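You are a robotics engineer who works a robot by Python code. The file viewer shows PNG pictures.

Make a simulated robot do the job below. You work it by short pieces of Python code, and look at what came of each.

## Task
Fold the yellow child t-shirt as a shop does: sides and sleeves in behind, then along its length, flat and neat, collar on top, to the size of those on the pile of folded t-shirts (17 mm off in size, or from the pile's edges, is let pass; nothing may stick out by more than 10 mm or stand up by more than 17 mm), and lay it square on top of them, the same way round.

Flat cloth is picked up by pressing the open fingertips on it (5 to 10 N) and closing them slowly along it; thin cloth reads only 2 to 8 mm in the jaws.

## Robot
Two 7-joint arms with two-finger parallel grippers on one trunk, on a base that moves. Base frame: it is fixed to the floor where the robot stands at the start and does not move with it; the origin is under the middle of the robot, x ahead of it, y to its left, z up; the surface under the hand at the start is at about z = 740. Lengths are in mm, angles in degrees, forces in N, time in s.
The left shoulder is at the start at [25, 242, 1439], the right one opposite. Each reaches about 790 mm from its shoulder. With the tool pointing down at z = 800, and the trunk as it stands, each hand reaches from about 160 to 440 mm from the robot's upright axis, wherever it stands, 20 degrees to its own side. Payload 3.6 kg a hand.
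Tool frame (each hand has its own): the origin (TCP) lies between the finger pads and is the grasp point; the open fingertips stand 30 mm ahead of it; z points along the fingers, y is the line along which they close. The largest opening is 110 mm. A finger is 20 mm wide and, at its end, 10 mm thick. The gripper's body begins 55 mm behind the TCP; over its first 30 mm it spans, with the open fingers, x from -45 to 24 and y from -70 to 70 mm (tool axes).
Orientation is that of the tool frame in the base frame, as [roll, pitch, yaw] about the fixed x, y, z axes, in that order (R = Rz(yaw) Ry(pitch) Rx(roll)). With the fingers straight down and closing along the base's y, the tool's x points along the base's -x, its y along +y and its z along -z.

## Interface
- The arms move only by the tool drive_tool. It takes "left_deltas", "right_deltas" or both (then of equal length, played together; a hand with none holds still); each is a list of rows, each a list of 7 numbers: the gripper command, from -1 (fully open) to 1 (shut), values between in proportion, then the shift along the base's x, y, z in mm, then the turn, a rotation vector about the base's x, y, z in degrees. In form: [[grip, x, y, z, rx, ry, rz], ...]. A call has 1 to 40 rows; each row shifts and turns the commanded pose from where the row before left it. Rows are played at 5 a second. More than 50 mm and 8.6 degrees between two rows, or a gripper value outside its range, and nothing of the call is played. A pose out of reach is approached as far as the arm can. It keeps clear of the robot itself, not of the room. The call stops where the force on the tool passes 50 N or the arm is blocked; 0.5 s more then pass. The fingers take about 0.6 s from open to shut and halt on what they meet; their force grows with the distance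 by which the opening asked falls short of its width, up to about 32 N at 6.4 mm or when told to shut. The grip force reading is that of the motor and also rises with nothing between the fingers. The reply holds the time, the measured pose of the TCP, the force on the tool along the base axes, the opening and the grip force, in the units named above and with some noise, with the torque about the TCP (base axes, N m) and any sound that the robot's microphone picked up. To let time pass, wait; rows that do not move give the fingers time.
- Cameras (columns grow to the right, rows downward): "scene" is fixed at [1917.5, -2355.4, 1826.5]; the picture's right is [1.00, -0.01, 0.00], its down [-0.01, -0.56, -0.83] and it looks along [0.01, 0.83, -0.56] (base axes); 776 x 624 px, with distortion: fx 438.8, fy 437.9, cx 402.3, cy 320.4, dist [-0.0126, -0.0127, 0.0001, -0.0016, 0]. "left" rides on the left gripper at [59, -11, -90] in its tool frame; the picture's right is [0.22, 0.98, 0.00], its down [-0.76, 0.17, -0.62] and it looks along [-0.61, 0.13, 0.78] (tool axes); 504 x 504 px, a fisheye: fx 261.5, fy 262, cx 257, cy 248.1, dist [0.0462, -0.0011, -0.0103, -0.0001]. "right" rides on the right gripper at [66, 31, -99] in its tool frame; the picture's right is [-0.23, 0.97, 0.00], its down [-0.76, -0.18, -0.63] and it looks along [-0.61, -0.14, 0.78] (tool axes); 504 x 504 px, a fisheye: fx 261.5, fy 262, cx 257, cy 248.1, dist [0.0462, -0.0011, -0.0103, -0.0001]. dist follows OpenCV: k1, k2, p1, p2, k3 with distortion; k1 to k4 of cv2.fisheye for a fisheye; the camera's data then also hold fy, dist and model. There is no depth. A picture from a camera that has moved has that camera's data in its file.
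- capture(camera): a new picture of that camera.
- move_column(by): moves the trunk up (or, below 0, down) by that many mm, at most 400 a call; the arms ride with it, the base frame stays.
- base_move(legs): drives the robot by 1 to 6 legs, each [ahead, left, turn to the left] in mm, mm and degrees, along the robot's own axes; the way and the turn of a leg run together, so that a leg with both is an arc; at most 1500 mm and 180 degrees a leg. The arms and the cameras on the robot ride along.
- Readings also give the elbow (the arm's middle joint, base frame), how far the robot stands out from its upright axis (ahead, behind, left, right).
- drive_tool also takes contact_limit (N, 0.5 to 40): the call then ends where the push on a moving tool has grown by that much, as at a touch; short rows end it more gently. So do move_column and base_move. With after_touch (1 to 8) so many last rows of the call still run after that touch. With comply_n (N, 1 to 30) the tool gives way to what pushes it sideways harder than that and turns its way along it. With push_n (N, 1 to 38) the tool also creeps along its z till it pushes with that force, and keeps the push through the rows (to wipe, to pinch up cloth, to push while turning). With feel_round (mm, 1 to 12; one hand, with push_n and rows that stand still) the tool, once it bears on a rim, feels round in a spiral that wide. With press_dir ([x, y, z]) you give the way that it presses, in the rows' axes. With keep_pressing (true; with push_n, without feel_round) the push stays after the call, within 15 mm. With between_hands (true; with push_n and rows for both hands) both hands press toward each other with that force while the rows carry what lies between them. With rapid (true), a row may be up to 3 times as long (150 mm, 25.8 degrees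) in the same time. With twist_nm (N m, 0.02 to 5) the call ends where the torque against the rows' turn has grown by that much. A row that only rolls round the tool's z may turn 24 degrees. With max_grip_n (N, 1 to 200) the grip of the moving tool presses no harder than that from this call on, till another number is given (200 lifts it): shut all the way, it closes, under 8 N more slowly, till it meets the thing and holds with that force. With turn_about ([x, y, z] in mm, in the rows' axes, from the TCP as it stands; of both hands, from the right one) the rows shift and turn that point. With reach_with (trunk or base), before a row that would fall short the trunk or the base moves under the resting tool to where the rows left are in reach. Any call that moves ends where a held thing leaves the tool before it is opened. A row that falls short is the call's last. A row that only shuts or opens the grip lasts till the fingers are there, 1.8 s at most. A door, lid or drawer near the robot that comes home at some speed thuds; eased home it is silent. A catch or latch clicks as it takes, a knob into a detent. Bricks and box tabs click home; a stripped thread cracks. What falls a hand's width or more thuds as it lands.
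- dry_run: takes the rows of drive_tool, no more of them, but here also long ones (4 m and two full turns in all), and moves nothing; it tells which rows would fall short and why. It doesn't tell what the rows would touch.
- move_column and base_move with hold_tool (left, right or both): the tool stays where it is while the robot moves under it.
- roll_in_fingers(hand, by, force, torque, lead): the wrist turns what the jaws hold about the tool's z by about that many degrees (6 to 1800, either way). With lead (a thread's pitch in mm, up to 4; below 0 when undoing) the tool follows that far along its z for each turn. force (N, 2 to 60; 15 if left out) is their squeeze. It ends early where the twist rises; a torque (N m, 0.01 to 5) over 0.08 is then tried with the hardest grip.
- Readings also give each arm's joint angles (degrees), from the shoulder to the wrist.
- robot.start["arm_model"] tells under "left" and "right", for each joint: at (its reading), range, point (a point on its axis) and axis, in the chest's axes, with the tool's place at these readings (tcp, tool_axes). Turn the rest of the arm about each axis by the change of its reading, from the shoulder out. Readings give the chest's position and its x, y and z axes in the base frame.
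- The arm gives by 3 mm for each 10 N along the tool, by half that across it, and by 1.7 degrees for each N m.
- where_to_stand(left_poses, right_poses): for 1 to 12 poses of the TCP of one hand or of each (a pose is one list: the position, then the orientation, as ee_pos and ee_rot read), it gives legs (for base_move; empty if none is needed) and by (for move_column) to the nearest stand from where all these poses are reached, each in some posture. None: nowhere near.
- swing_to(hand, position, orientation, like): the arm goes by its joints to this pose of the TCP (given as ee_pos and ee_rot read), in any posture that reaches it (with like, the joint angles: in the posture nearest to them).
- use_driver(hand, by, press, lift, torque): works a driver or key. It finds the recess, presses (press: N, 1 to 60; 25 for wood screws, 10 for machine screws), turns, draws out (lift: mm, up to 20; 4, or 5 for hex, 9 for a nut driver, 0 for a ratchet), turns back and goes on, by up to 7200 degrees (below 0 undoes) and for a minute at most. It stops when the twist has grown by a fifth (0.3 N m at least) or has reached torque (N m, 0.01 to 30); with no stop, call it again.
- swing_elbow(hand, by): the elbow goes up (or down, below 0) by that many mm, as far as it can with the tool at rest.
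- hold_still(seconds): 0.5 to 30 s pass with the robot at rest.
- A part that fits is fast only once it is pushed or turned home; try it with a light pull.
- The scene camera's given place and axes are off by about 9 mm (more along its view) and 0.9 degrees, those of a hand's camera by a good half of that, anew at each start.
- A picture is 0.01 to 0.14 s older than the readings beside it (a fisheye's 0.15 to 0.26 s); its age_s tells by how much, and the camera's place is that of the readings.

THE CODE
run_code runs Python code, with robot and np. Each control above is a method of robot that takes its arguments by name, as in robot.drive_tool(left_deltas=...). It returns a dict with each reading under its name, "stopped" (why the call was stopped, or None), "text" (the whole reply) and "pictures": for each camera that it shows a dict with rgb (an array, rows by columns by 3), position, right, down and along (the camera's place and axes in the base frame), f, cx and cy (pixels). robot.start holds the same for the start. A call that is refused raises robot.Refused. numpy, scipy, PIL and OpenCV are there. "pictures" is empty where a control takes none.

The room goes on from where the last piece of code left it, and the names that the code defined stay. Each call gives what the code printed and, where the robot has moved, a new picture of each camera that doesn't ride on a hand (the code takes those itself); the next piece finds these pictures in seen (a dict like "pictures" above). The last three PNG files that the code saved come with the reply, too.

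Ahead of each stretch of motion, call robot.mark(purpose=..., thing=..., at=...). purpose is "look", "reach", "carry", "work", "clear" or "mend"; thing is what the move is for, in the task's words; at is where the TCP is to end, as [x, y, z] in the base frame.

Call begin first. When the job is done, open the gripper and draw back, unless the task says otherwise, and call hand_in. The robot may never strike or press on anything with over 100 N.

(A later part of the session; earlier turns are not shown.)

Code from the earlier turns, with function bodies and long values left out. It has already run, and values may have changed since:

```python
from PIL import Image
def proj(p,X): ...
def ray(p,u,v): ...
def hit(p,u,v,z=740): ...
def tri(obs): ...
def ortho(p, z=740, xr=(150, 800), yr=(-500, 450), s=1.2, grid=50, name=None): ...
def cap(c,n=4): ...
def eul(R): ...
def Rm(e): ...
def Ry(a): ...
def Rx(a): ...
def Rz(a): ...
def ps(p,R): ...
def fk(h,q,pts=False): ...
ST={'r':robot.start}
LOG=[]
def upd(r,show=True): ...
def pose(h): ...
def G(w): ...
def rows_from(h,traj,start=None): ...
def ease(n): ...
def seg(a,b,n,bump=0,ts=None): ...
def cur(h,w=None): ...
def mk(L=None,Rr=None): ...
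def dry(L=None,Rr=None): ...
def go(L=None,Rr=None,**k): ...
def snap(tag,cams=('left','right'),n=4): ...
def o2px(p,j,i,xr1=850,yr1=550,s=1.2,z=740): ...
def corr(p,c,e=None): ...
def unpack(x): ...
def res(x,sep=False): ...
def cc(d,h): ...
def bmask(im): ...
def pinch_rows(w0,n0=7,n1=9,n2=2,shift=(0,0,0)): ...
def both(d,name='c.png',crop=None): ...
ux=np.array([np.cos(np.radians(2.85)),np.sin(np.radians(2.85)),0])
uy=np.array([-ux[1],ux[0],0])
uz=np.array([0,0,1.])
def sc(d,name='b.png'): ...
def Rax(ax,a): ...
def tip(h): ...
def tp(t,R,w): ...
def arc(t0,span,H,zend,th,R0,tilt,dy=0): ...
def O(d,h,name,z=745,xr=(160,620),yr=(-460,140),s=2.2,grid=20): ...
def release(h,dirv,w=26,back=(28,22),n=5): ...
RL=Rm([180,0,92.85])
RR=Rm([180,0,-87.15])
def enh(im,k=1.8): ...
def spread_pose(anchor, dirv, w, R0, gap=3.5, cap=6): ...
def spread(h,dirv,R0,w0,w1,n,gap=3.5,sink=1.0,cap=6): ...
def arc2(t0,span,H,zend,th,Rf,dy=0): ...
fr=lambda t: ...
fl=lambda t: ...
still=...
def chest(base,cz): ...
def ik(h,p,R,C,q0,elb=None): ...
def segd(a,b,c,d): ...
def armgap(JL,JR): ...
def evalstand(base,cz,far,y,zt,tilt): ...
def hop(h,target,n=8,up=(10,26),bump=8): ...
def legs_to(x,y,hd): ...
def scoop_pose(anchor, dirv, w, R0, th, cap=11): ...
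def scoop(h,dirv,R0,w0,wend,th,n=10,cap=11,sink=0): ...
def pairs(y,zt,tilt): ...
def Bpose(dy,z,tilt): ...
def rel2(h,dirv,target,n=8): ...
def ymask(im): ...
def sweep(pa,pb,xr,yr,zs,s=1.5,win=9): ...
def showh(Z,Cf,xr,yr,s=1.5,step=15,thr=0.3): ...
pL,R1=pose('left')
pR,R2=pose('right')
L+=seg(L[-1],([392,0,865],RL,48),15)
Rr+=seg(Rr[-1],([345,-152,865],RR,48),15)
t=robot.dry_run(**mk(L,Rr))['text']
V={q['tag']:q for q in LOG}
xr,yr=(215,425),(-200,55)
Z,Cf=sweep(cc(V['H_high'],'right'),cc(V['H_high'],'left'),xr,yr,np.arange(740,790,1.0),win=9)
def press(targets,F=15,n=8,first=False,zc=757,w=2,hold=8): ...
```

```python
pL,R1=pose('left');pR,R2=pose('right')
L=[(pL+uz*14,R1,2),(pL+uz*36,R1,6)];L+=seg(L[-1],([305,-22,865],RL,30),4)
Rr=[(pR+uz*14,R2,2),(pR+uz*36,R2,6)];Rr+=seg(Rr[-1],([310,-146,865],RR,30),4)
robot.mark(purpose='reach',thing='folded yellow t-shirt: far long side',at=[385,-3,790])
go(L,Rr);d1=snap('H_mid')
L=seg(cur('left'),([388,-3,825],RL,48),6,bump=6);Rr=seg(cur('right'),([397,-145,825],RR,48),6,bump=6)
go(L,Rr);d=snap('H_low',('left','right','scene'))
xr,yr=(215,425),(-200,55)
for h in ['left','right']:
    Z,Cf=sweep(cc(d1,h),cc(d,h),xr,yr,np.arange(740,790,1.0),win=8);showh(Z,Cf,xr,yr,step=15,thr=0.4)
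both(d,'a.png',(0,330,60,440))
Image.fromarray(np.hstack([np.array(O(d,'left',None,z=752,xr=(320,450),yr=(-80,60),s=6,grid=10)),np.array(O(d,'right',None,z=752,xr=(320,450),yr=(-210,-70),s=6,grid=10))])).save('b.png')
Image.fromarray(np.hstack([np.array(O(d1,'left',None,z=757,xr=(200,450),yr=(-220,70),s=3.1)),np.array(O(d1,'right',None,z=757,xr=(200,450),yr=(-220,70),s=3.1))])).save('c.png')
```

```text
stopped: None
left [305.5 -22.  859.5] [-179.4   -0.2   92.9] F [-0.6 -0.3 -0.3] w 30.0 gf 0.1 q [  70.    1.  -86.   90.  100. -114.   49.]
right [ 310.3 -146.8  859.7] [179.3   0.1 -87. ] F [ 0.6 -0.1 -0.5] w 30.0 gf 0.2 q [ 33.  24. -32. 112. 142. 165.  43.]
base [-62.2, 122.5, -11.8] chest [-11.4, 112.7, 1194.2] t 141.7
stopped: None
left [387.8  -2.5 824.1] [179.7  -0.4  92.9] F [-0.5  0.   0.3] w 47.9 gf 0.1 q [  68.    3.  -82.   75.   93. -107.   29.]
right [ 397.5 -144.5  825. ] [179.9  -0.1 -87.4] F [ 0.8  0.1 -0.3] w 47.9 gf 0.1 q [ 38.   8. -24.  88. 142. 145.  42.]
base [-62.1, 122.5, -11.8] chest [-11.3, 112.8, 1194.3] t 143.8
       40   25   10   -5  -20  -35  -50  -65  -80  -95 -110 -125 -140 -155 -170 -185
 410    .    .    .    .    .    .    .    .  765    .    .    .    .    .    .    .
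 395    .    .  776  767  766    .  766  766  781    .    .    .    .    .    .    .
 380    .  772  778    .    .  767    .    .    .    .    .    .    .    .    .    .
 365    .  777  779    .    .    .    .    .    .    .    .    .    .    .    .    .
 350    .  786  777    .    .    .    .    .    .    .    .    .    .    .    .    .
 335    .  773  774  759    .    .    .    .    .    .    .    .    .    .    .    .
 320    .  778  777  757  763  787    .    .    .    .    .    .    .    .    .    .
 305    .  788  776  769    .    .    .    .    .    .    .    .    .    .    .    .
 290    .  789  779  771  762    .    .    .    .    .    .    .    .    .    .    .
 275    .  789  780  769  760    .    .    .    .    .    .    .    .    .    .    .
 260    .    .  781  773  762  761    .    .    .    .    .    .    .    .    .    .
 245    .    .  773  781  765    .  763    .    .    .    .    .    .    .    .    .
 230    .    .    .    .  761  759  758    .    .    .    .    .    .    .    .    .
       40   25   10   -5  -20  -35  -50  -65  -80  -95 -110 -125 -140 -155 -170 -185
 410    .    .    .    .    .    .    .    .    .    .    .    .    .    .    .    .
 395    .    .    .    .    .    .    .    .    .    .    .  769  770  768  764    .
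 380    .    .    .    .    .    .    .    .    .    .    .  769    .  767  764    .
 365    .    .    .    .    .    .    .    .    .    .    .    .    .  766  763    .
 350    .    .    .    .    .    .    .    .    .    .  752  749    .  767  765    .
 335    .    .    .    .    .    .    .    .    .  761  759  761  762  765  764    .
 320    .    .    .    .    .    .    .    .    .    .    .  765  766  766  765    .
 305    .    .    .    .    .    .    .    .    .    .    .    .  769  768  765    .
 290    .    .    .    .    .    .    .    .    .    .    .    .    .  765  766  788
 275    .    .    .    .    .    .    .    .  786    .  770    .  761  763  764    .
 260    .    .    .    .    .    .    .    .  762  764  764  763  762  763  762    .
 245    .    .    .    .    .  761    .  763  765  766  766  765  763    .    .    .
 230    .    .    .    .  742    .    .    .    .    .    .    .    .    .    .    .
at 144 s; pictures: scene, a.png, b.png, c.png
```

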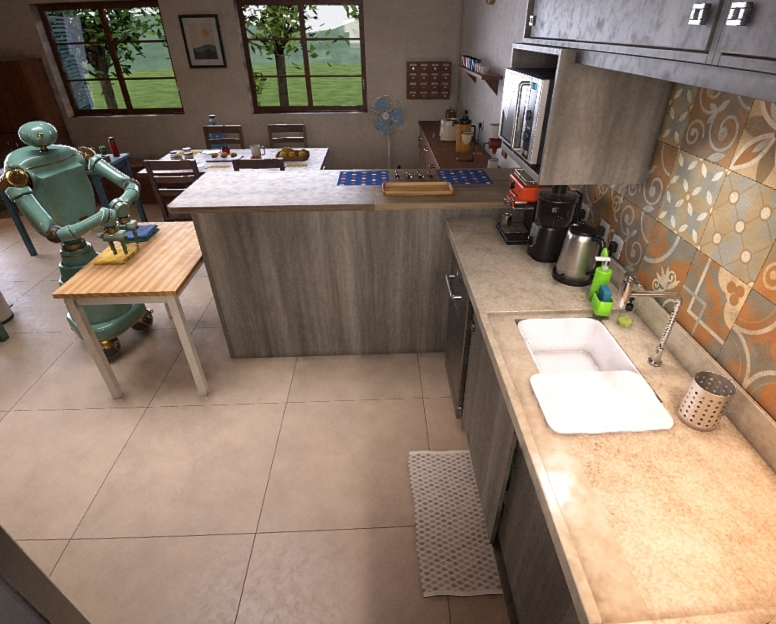

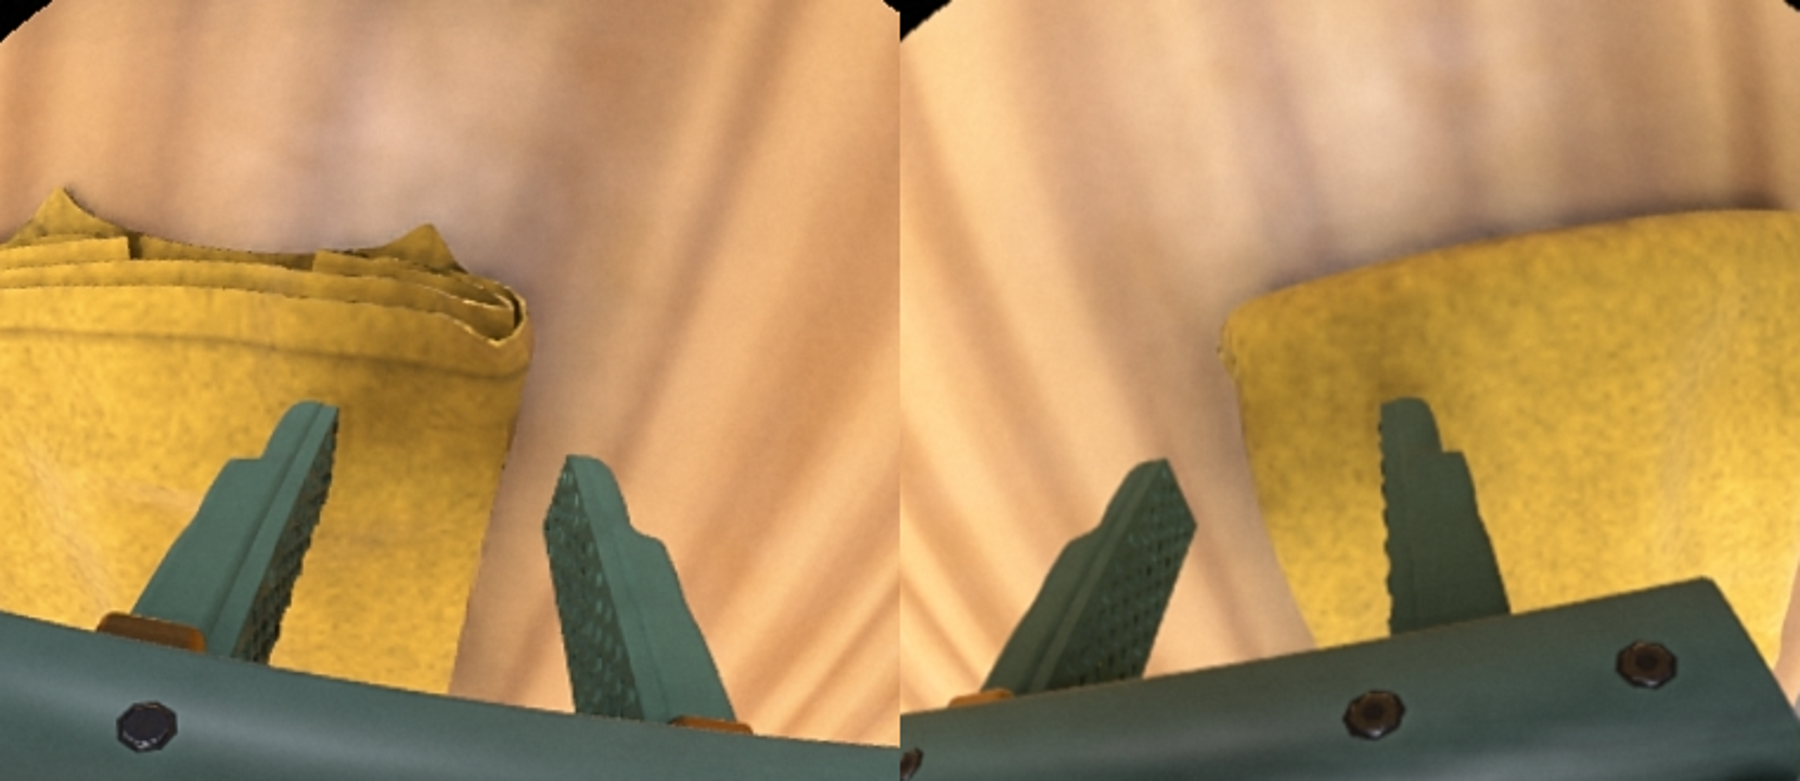

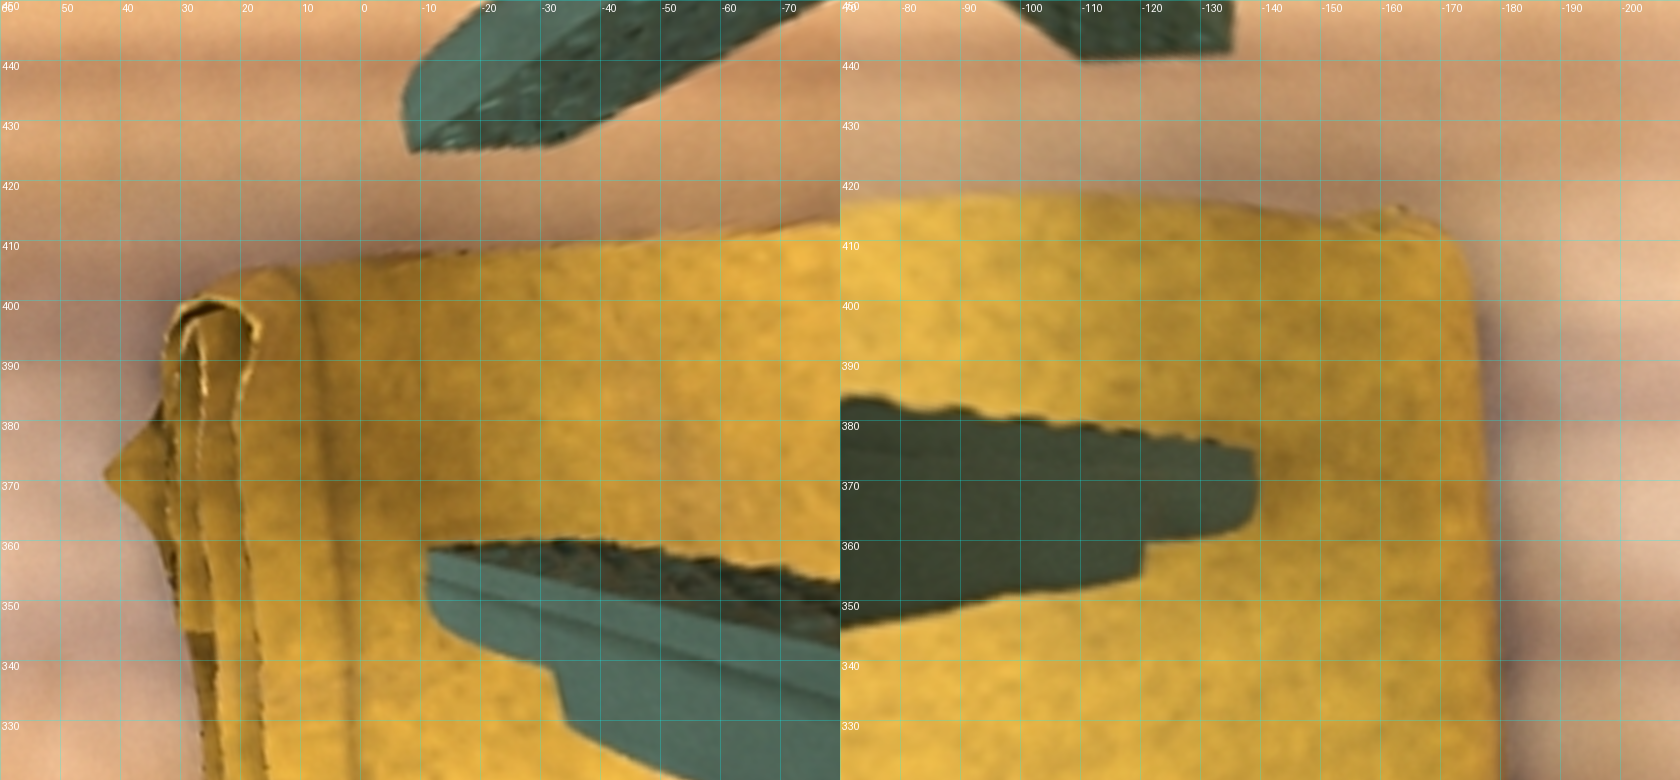

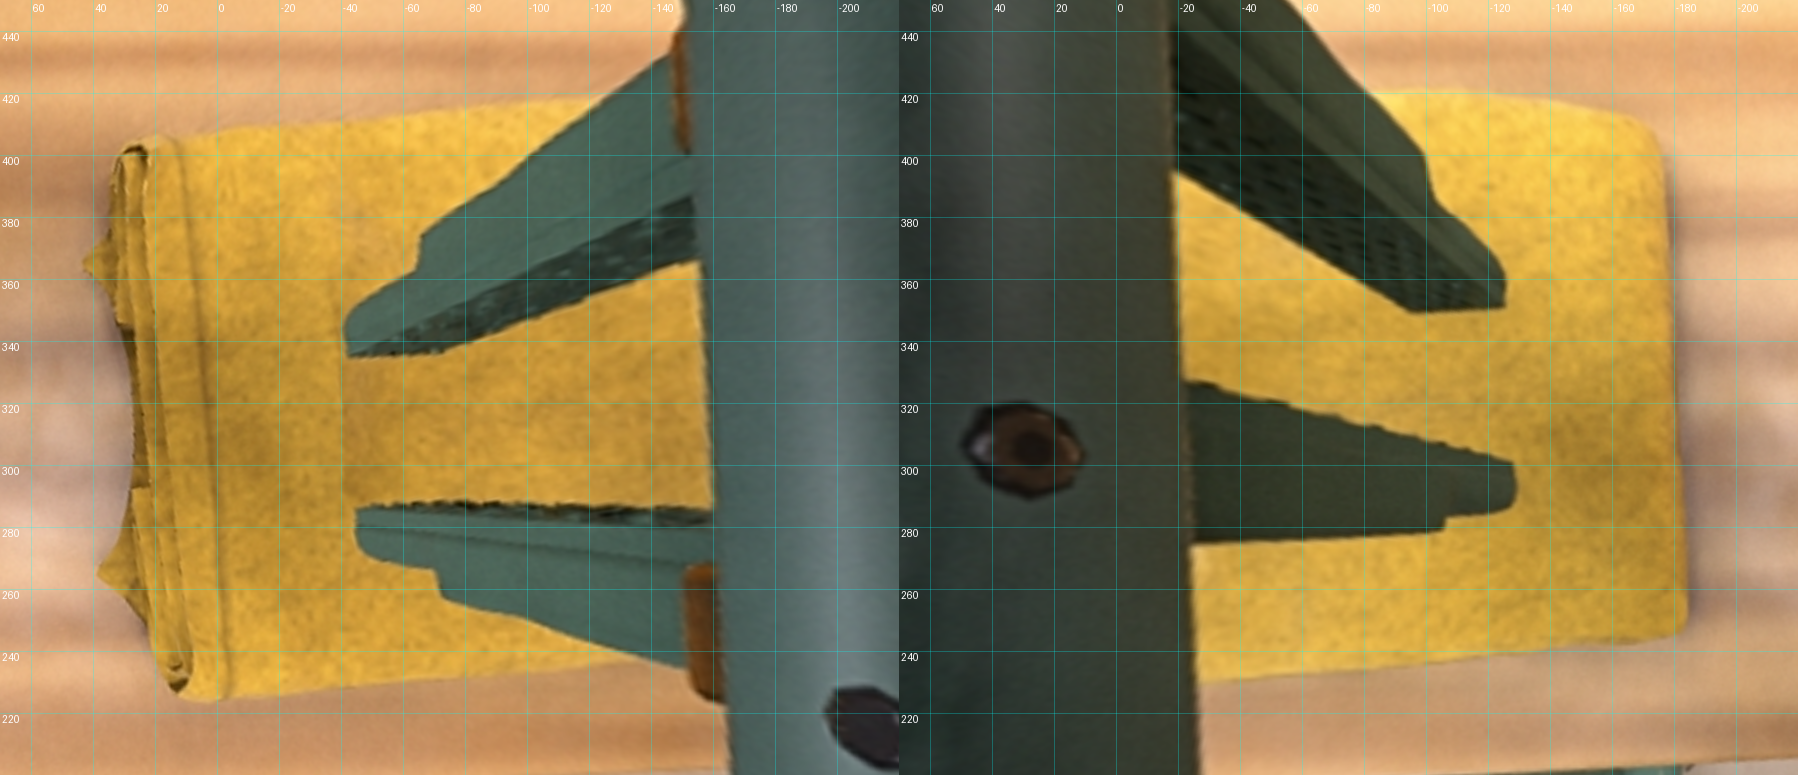

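```python
TL=scoop_pose([365,-7,753],ux,44,RL,7);TR=scoop_pose([375,-142,753],ux,44,RR,7)
def hi(T,dz): return (T[0]+uz*dz,T[1],T[2])
L=seg(cur('left',46),hi(TL,22),3)+[hi(TL,12),hi(TL,5),TL];Rr=seg(cur('right',46),hi(TR,22),3)+[hi(TR,12),hi(TR,5),TR]
t=robot.dry_run(**mk(L,Rr))['text'];print(t)
if t.startswith('every'):
    go(L,Rr)
    upd(robot.drive_tool(left_deltas=still(44,6),right_deltas=still(44,6),push_n=9))
    for h in ['left','right']:
        F=np.array(ST['r'][h+'_contact_force']);M=np.array(ST['r'][h+'_ft_torque'])*1000
        x=(-30*F[0]-M[1])/F[2];print(h,tip(h),F,M,'load centre from tip centre',x-(tip(h)-pose(h)[0])[0])
    d=snap('H_touch');both(d,'a.png',(60,330,110,400))
```

```text
every row is in reach
stopped: None
left [390.6  -6.5 780.6] [-171.8    0.1   92.8] F [-0.7 -0.3  0.7] w 44.0 gf 0.4 q [  64.   -1.  -79.   60.   95. -102.   16.]
right [ 400.6 -140.1  779.5] [172.2   0.  -87. ] F [0.7 0.2 0.5] w 44.0 gf 0.4 q [ 40.   3. -22.  72. 141. 140.  42.]
base [-62.1, 122.5, -11.8] chest [-11.5, 112.9, 1194.3] t 145.5
stopped: None
left [390.1  -6.5 776.5] [-172.     0.2   92.9] F [-0.3  2.4  9.8] w 44.0 gf 0.1 q [  64.   -2.  -79.   59.   94. -101.   15.]
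right [ 399.8 -139.4  775.7] [172.1  -0.1 -86.9] F [ 1.3 -0.6  8.5] w 44.0 gf 0.1 q [ 40.   3. -21.  72. 141. 139.  42.]
base [-62.1, 122.5, -11.8] chest [-12.2, 113.4, 1194.5] t 147.0
left [385.9  -6.8 746.8] [-0.3  2.4  9.8] [ 50. -40.  40.] load centre from tip centre 9.164599588757142
right [ 395.7 -139.7  746. ] [ 1.3 -0.6  8.5] [-50. 310.  60.] load centre from tip centre -36.94432563435686
at 147 s; pictures: scene, a.png
```

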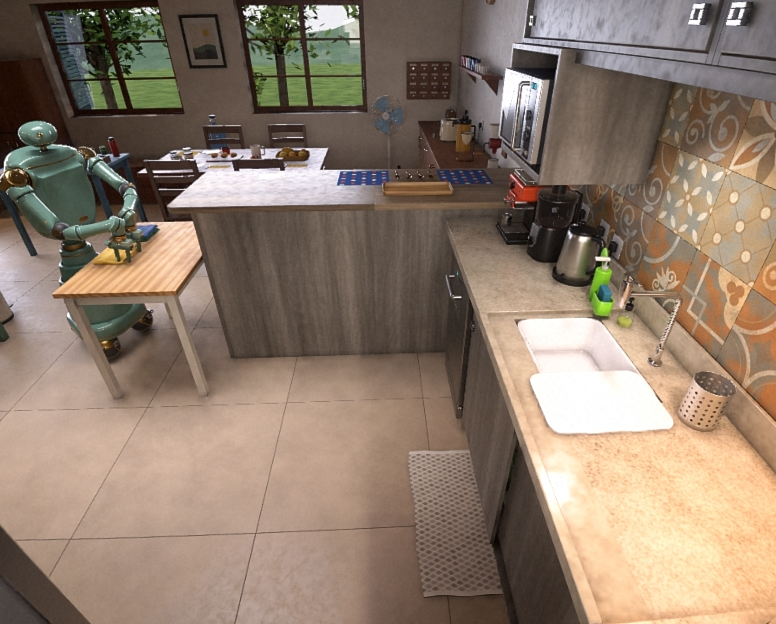

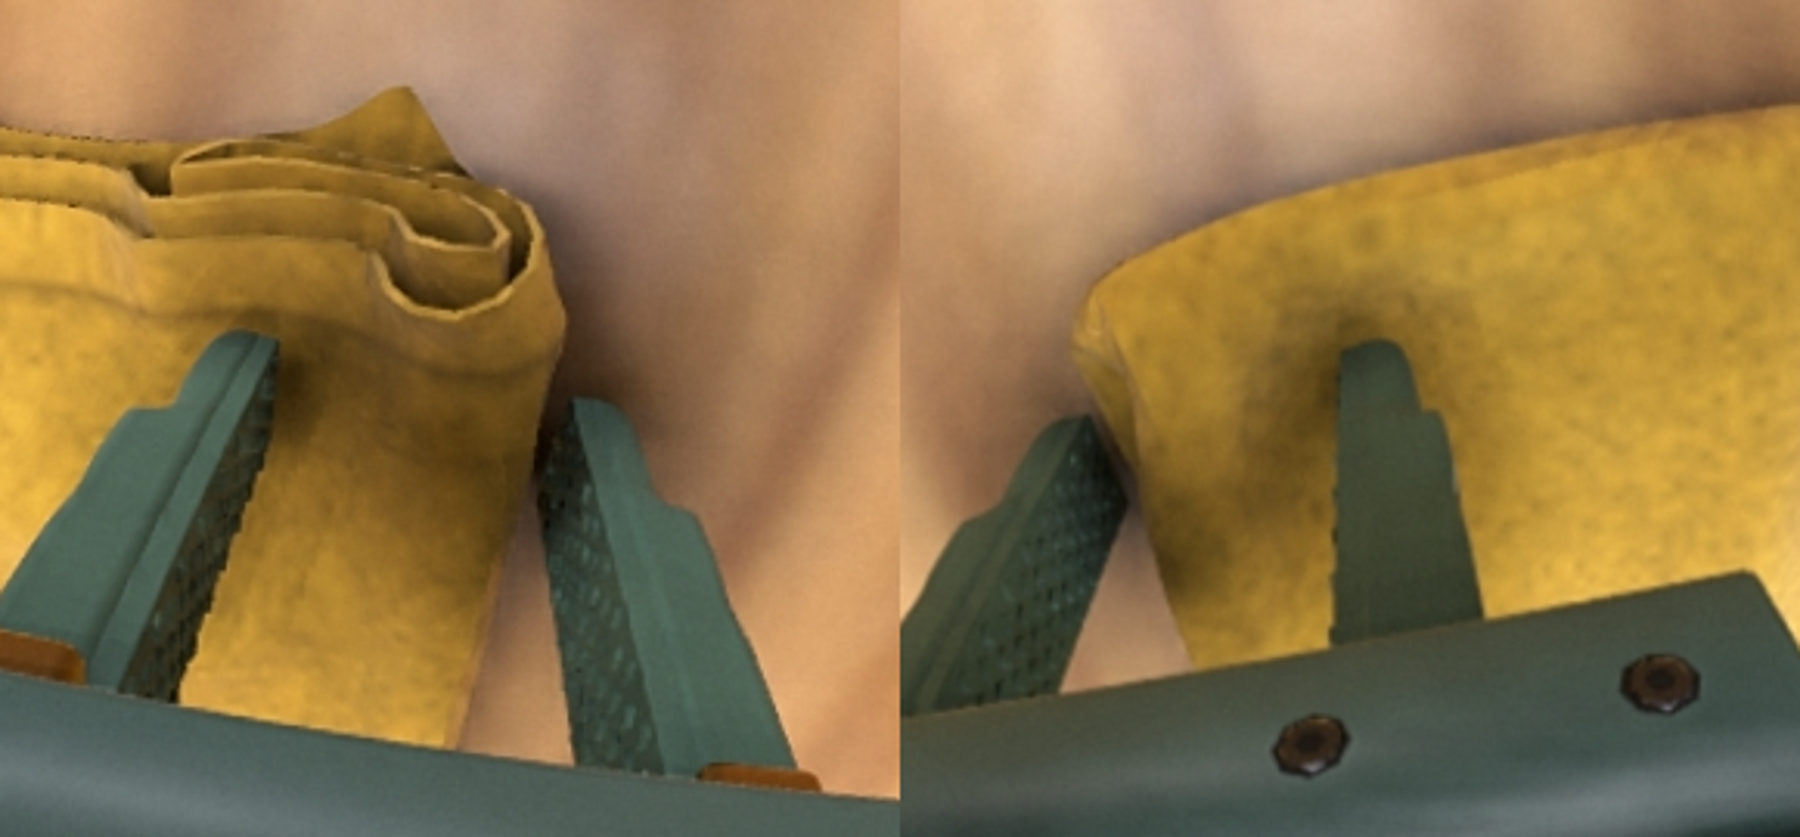

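```python
V={q['tag']:q for q in LOG}
print('free air',V['H_low']['r']['left_ft_torque'],V['H_low']['r']['right_ft_torque'])
robot.mark(purpose='work',thing='folded yellow t-shirt: pinch the far long side',at=[373,-7,777])
L=scoop('left',ux,RL,44,12,7,n=11,cap=14,sink=0.3);Rr=scoop('right',ux,RR,44,12,8,n=11,cap=15,sink=0.0)
t=robot.dry_run(**mk(L,Rr))['text'];print(t)
if t.startswith('every'):
    go(L,Rr);print(tip('left'),tip('right'),ST['r']['left_ft_torque'],ST['r']['right_ft_torque'])
    d=snap('H_pinch',('left','right','scene'));both(d,'a.png',(60,330,110,400));sc(d)
```

```text
free air [0.0, -0.06, 0.0] [-0.01, 0.12, 0.02]
every row is in reach
stopped: None
left [376.8  -7.8 777.9] [-165.9    0.3   92.6] F [ 0.8 -0.5  9.2] w 9.0 gf 31.8 q [  63.   -2.  -77.   56.  100. -104.   13.]
right [ 388.1 -140.2  776.7] [165.5   0.1 -87.1] F [1.4 0.8 9.7] w 7.0 gf 27.6 q [ 43.   4. -25.  68. 140. 147.  38.]
base [-62.1, 122.5, -11.8] chest [-12.3, 113.5, 1194.6] t 150.2
[369.5  -8.3 748.8] [ 380.6 -140.5  747.7] [-0.05, 0.0, -0.01] [0.02, 0.21, 0.04]
at 150 s; pictures: scene, a.png, b.png
```

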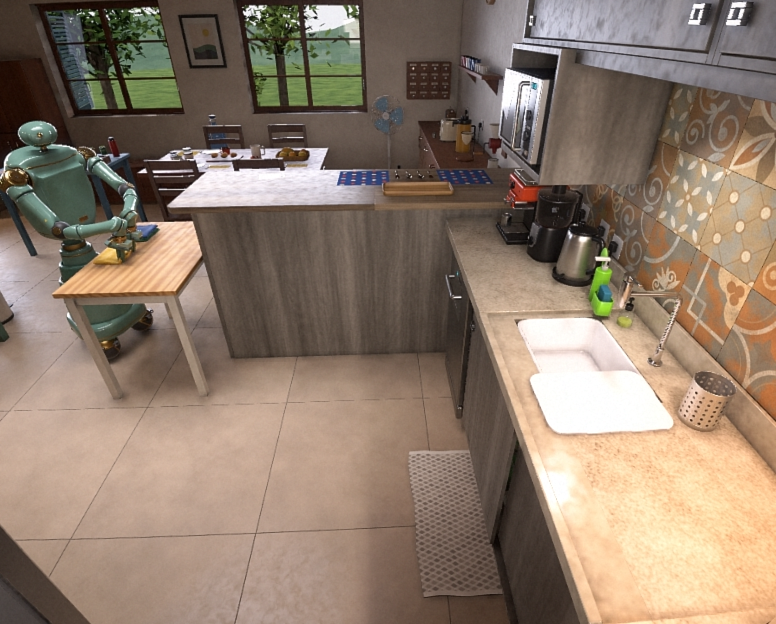

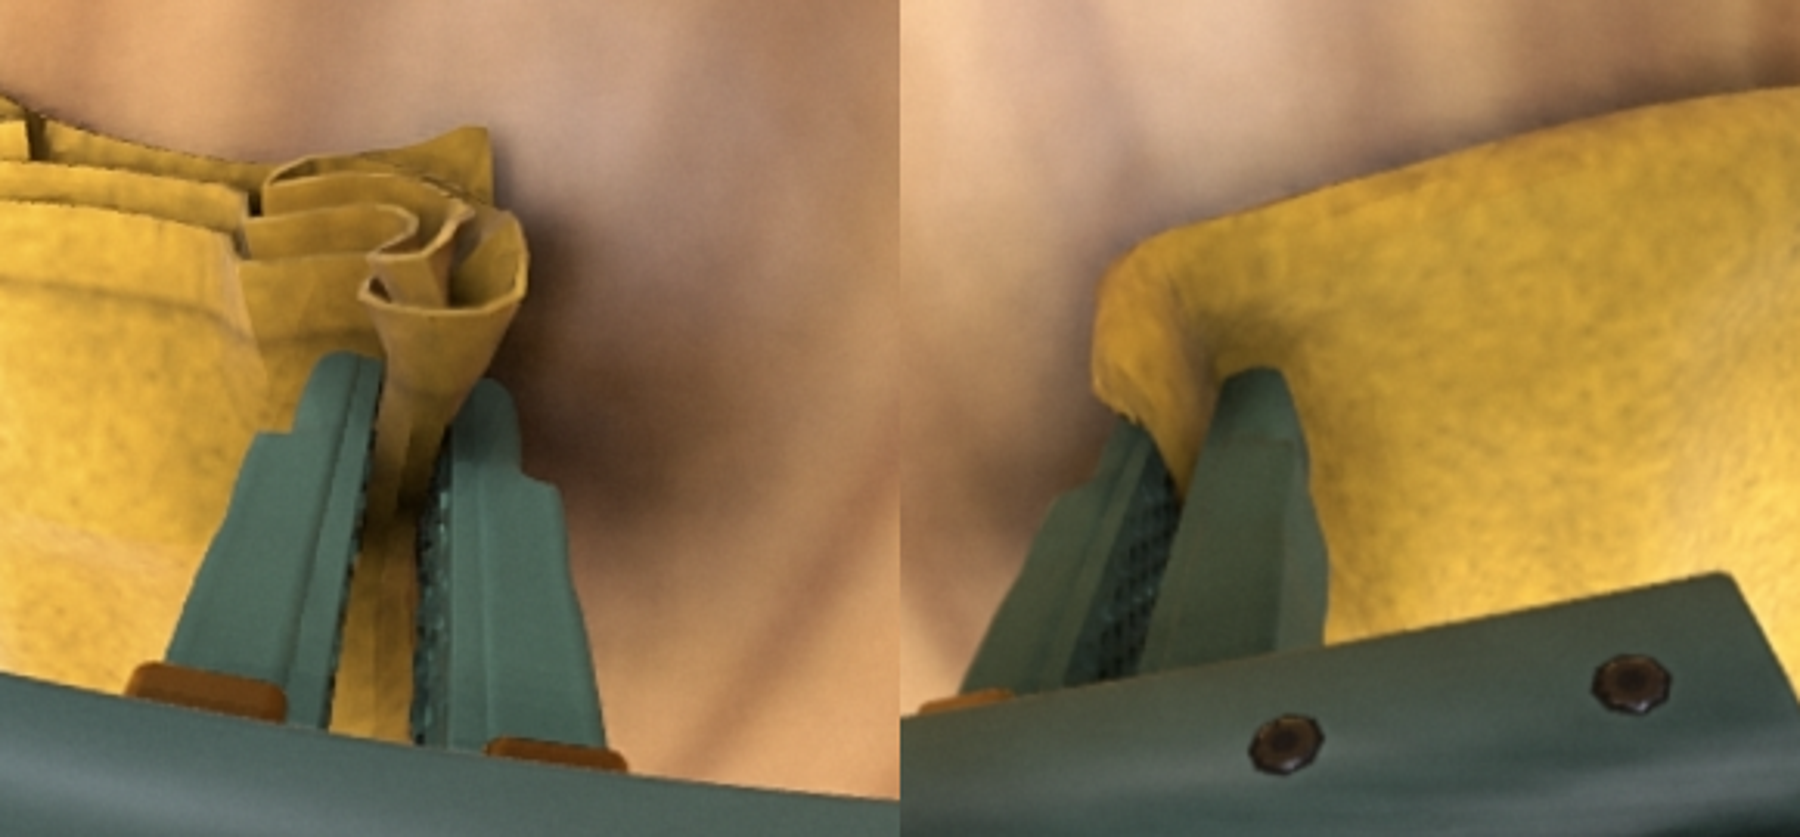

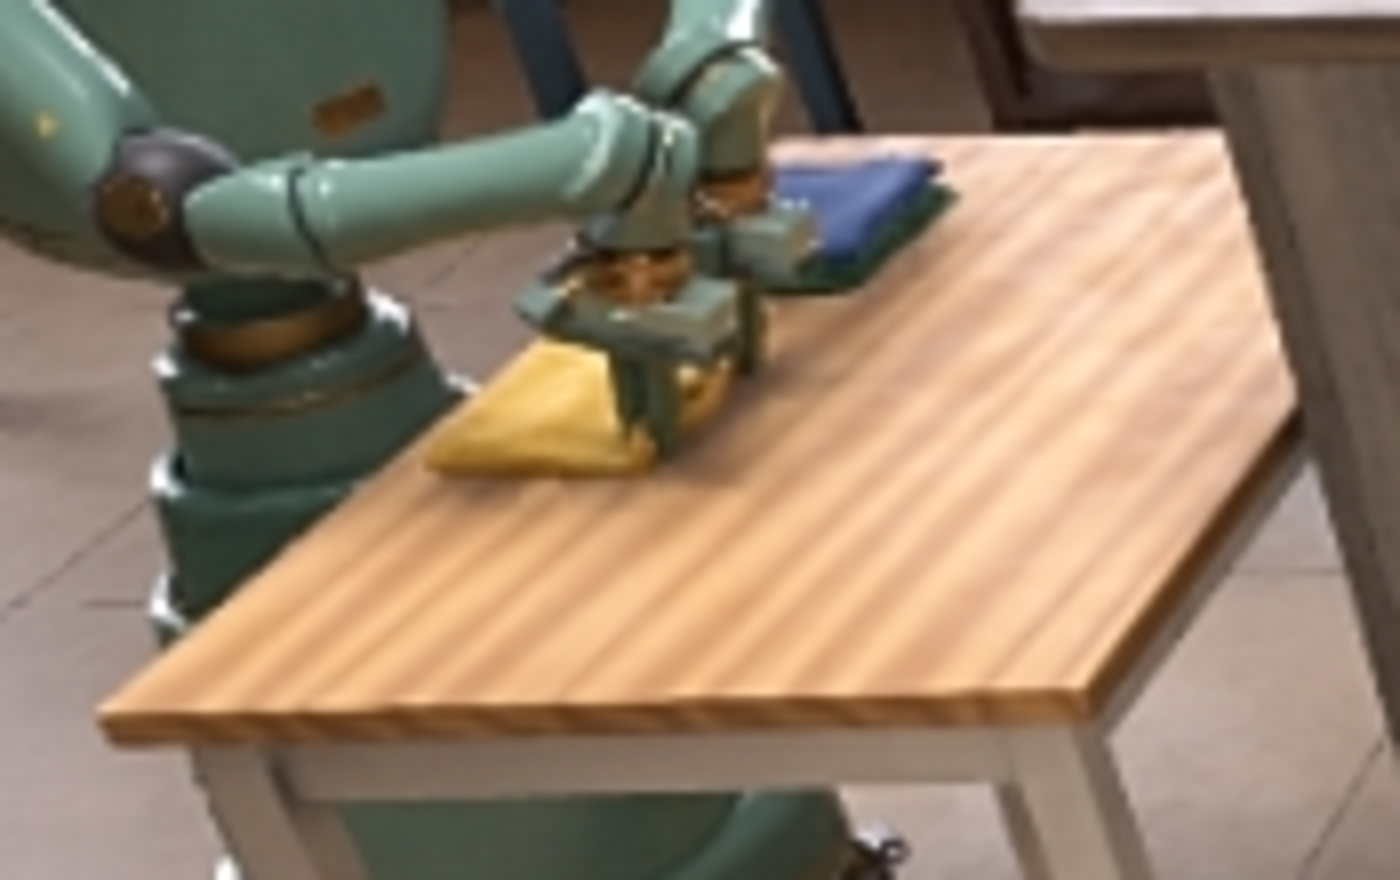

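```python
tl0,tr0=tip('left'),tip('right');ST['H0']=(tl0.copy(),tr0.copy())
L=[];Rr=[]
for t in ease(10):
    sh=-ux*30*t**1.6+uz*105*t;tl=14.2*(1-t**2)+4*t**2
    L.append(tp(tl0+sh,Rax(uy,tl)@RL,0));Rr.append(tp(tr0+sh+uz*1*t,Rax(uy,tl)@RR,0))
t=robot.dry_run(**mk(L,Rr))['text'];print(t)
if t.startswith('every'):
    robot.mark(purpose='carry',thing='folded yellow t-shirt: turn it over onto the pile',at=[215,300,820])
    go(L,Rr);print(tip('left'),tip('right'))
    d=snap('H_up',('left','right','scene'));both(d,'a.png',(0,330,60,440));sc(d)
```

```text
every row is in reach
stopped: None
left [342.2  -9.2 880.3] [-176.2   -0.3   93.1] F [-0.7 -0.8 -0.5] w 8.4 gf 31.7 q [  73.    4.  -82.   86.  107. -115.   43.]
right [ 351.7 -143.3  880. ] [175.9   0.2 -87.1] F [ 0.8  0.6 -0.7] w 6.7 gf 25.9 q [ 45.  23. -38. 102. 150. 164.  46.]
base [-62.1, 122.5, -11.8] chest [-11.2, 112.8, 1194.4] t 152.8
[340.2  -9.2 850.4] [ 349.6 -143.3  850.1]
at 153 s; pictures: scene, a.png, b.png
```

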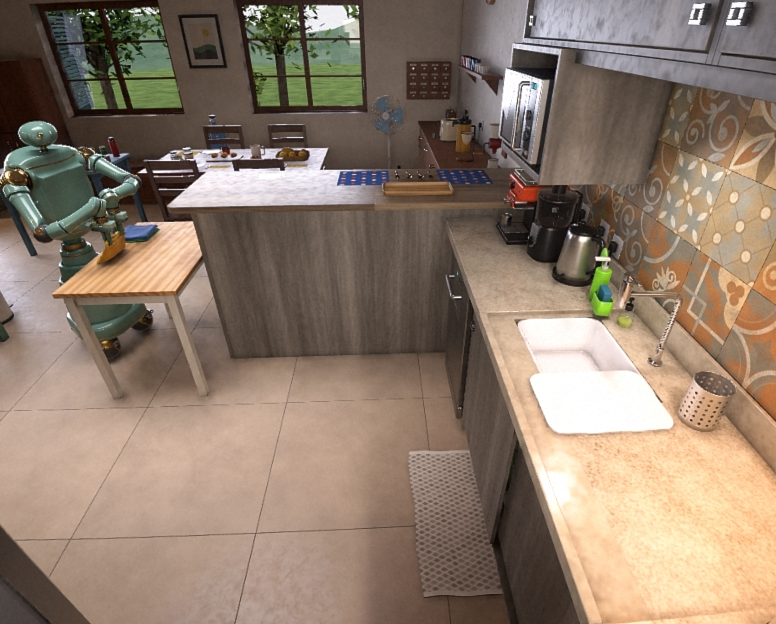

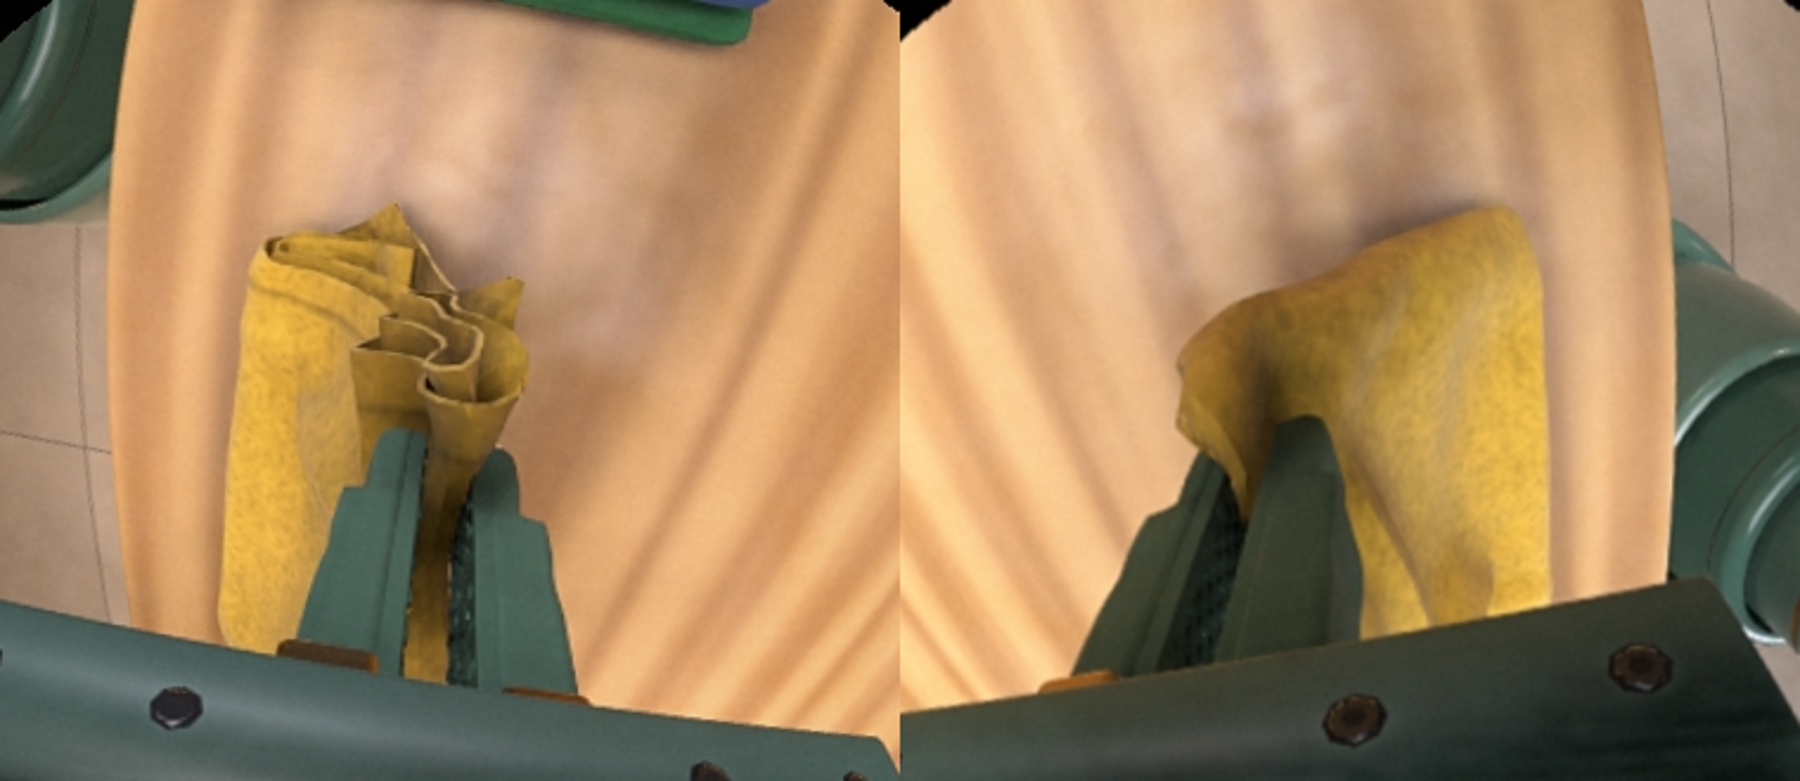

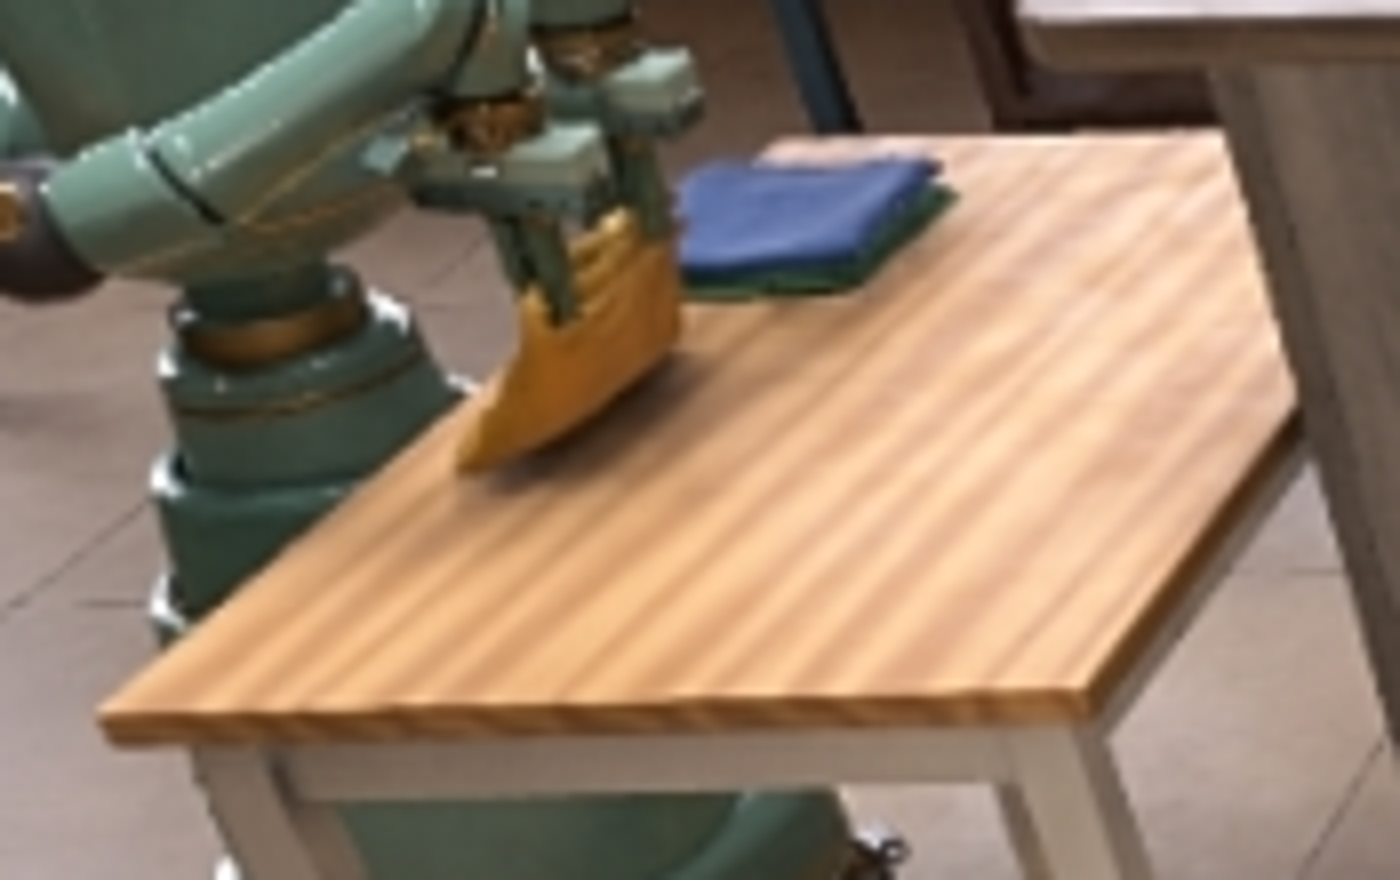

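```python
upd(robot.move_column(by=100))
d=snap('H_hang',('left','right','scene'));both(d,'a.png',(0,330,60,440))
def sc2(d,name='b.png'): Image.fromarray(d['scene']['rgb'][195:275,75:185]).resize((1320,960),Image.BICUBIC).save(name)
sc2(d);print(tip('left'),tip('right'))
```

```text
stopped: None
left [341.5  -9.1 979.2] [-176.2   -0.2   93.1] F [-0.6 -0.9 -0.5] w 8.4 gf 31.6 q [  78.    3.  -93.   80.  110. -101.   34.]
right [ 351.9 -143.5  978.4] [176.1   0.3 -87.3] F [ 0.7  1.2 -0.4] w 6.7 gf 25.8 q [ 42.  19. -35.  95. 147. 163.  41.]
base [-62.1, 122.4, -11.8] chest [-36.4, 117.8, 1294.4] t 155.2
[339.5  -9.1 949.3] [ 349.9 -143.4  948.5]
at 156 s; pictures: scene, a.png, b.png
```

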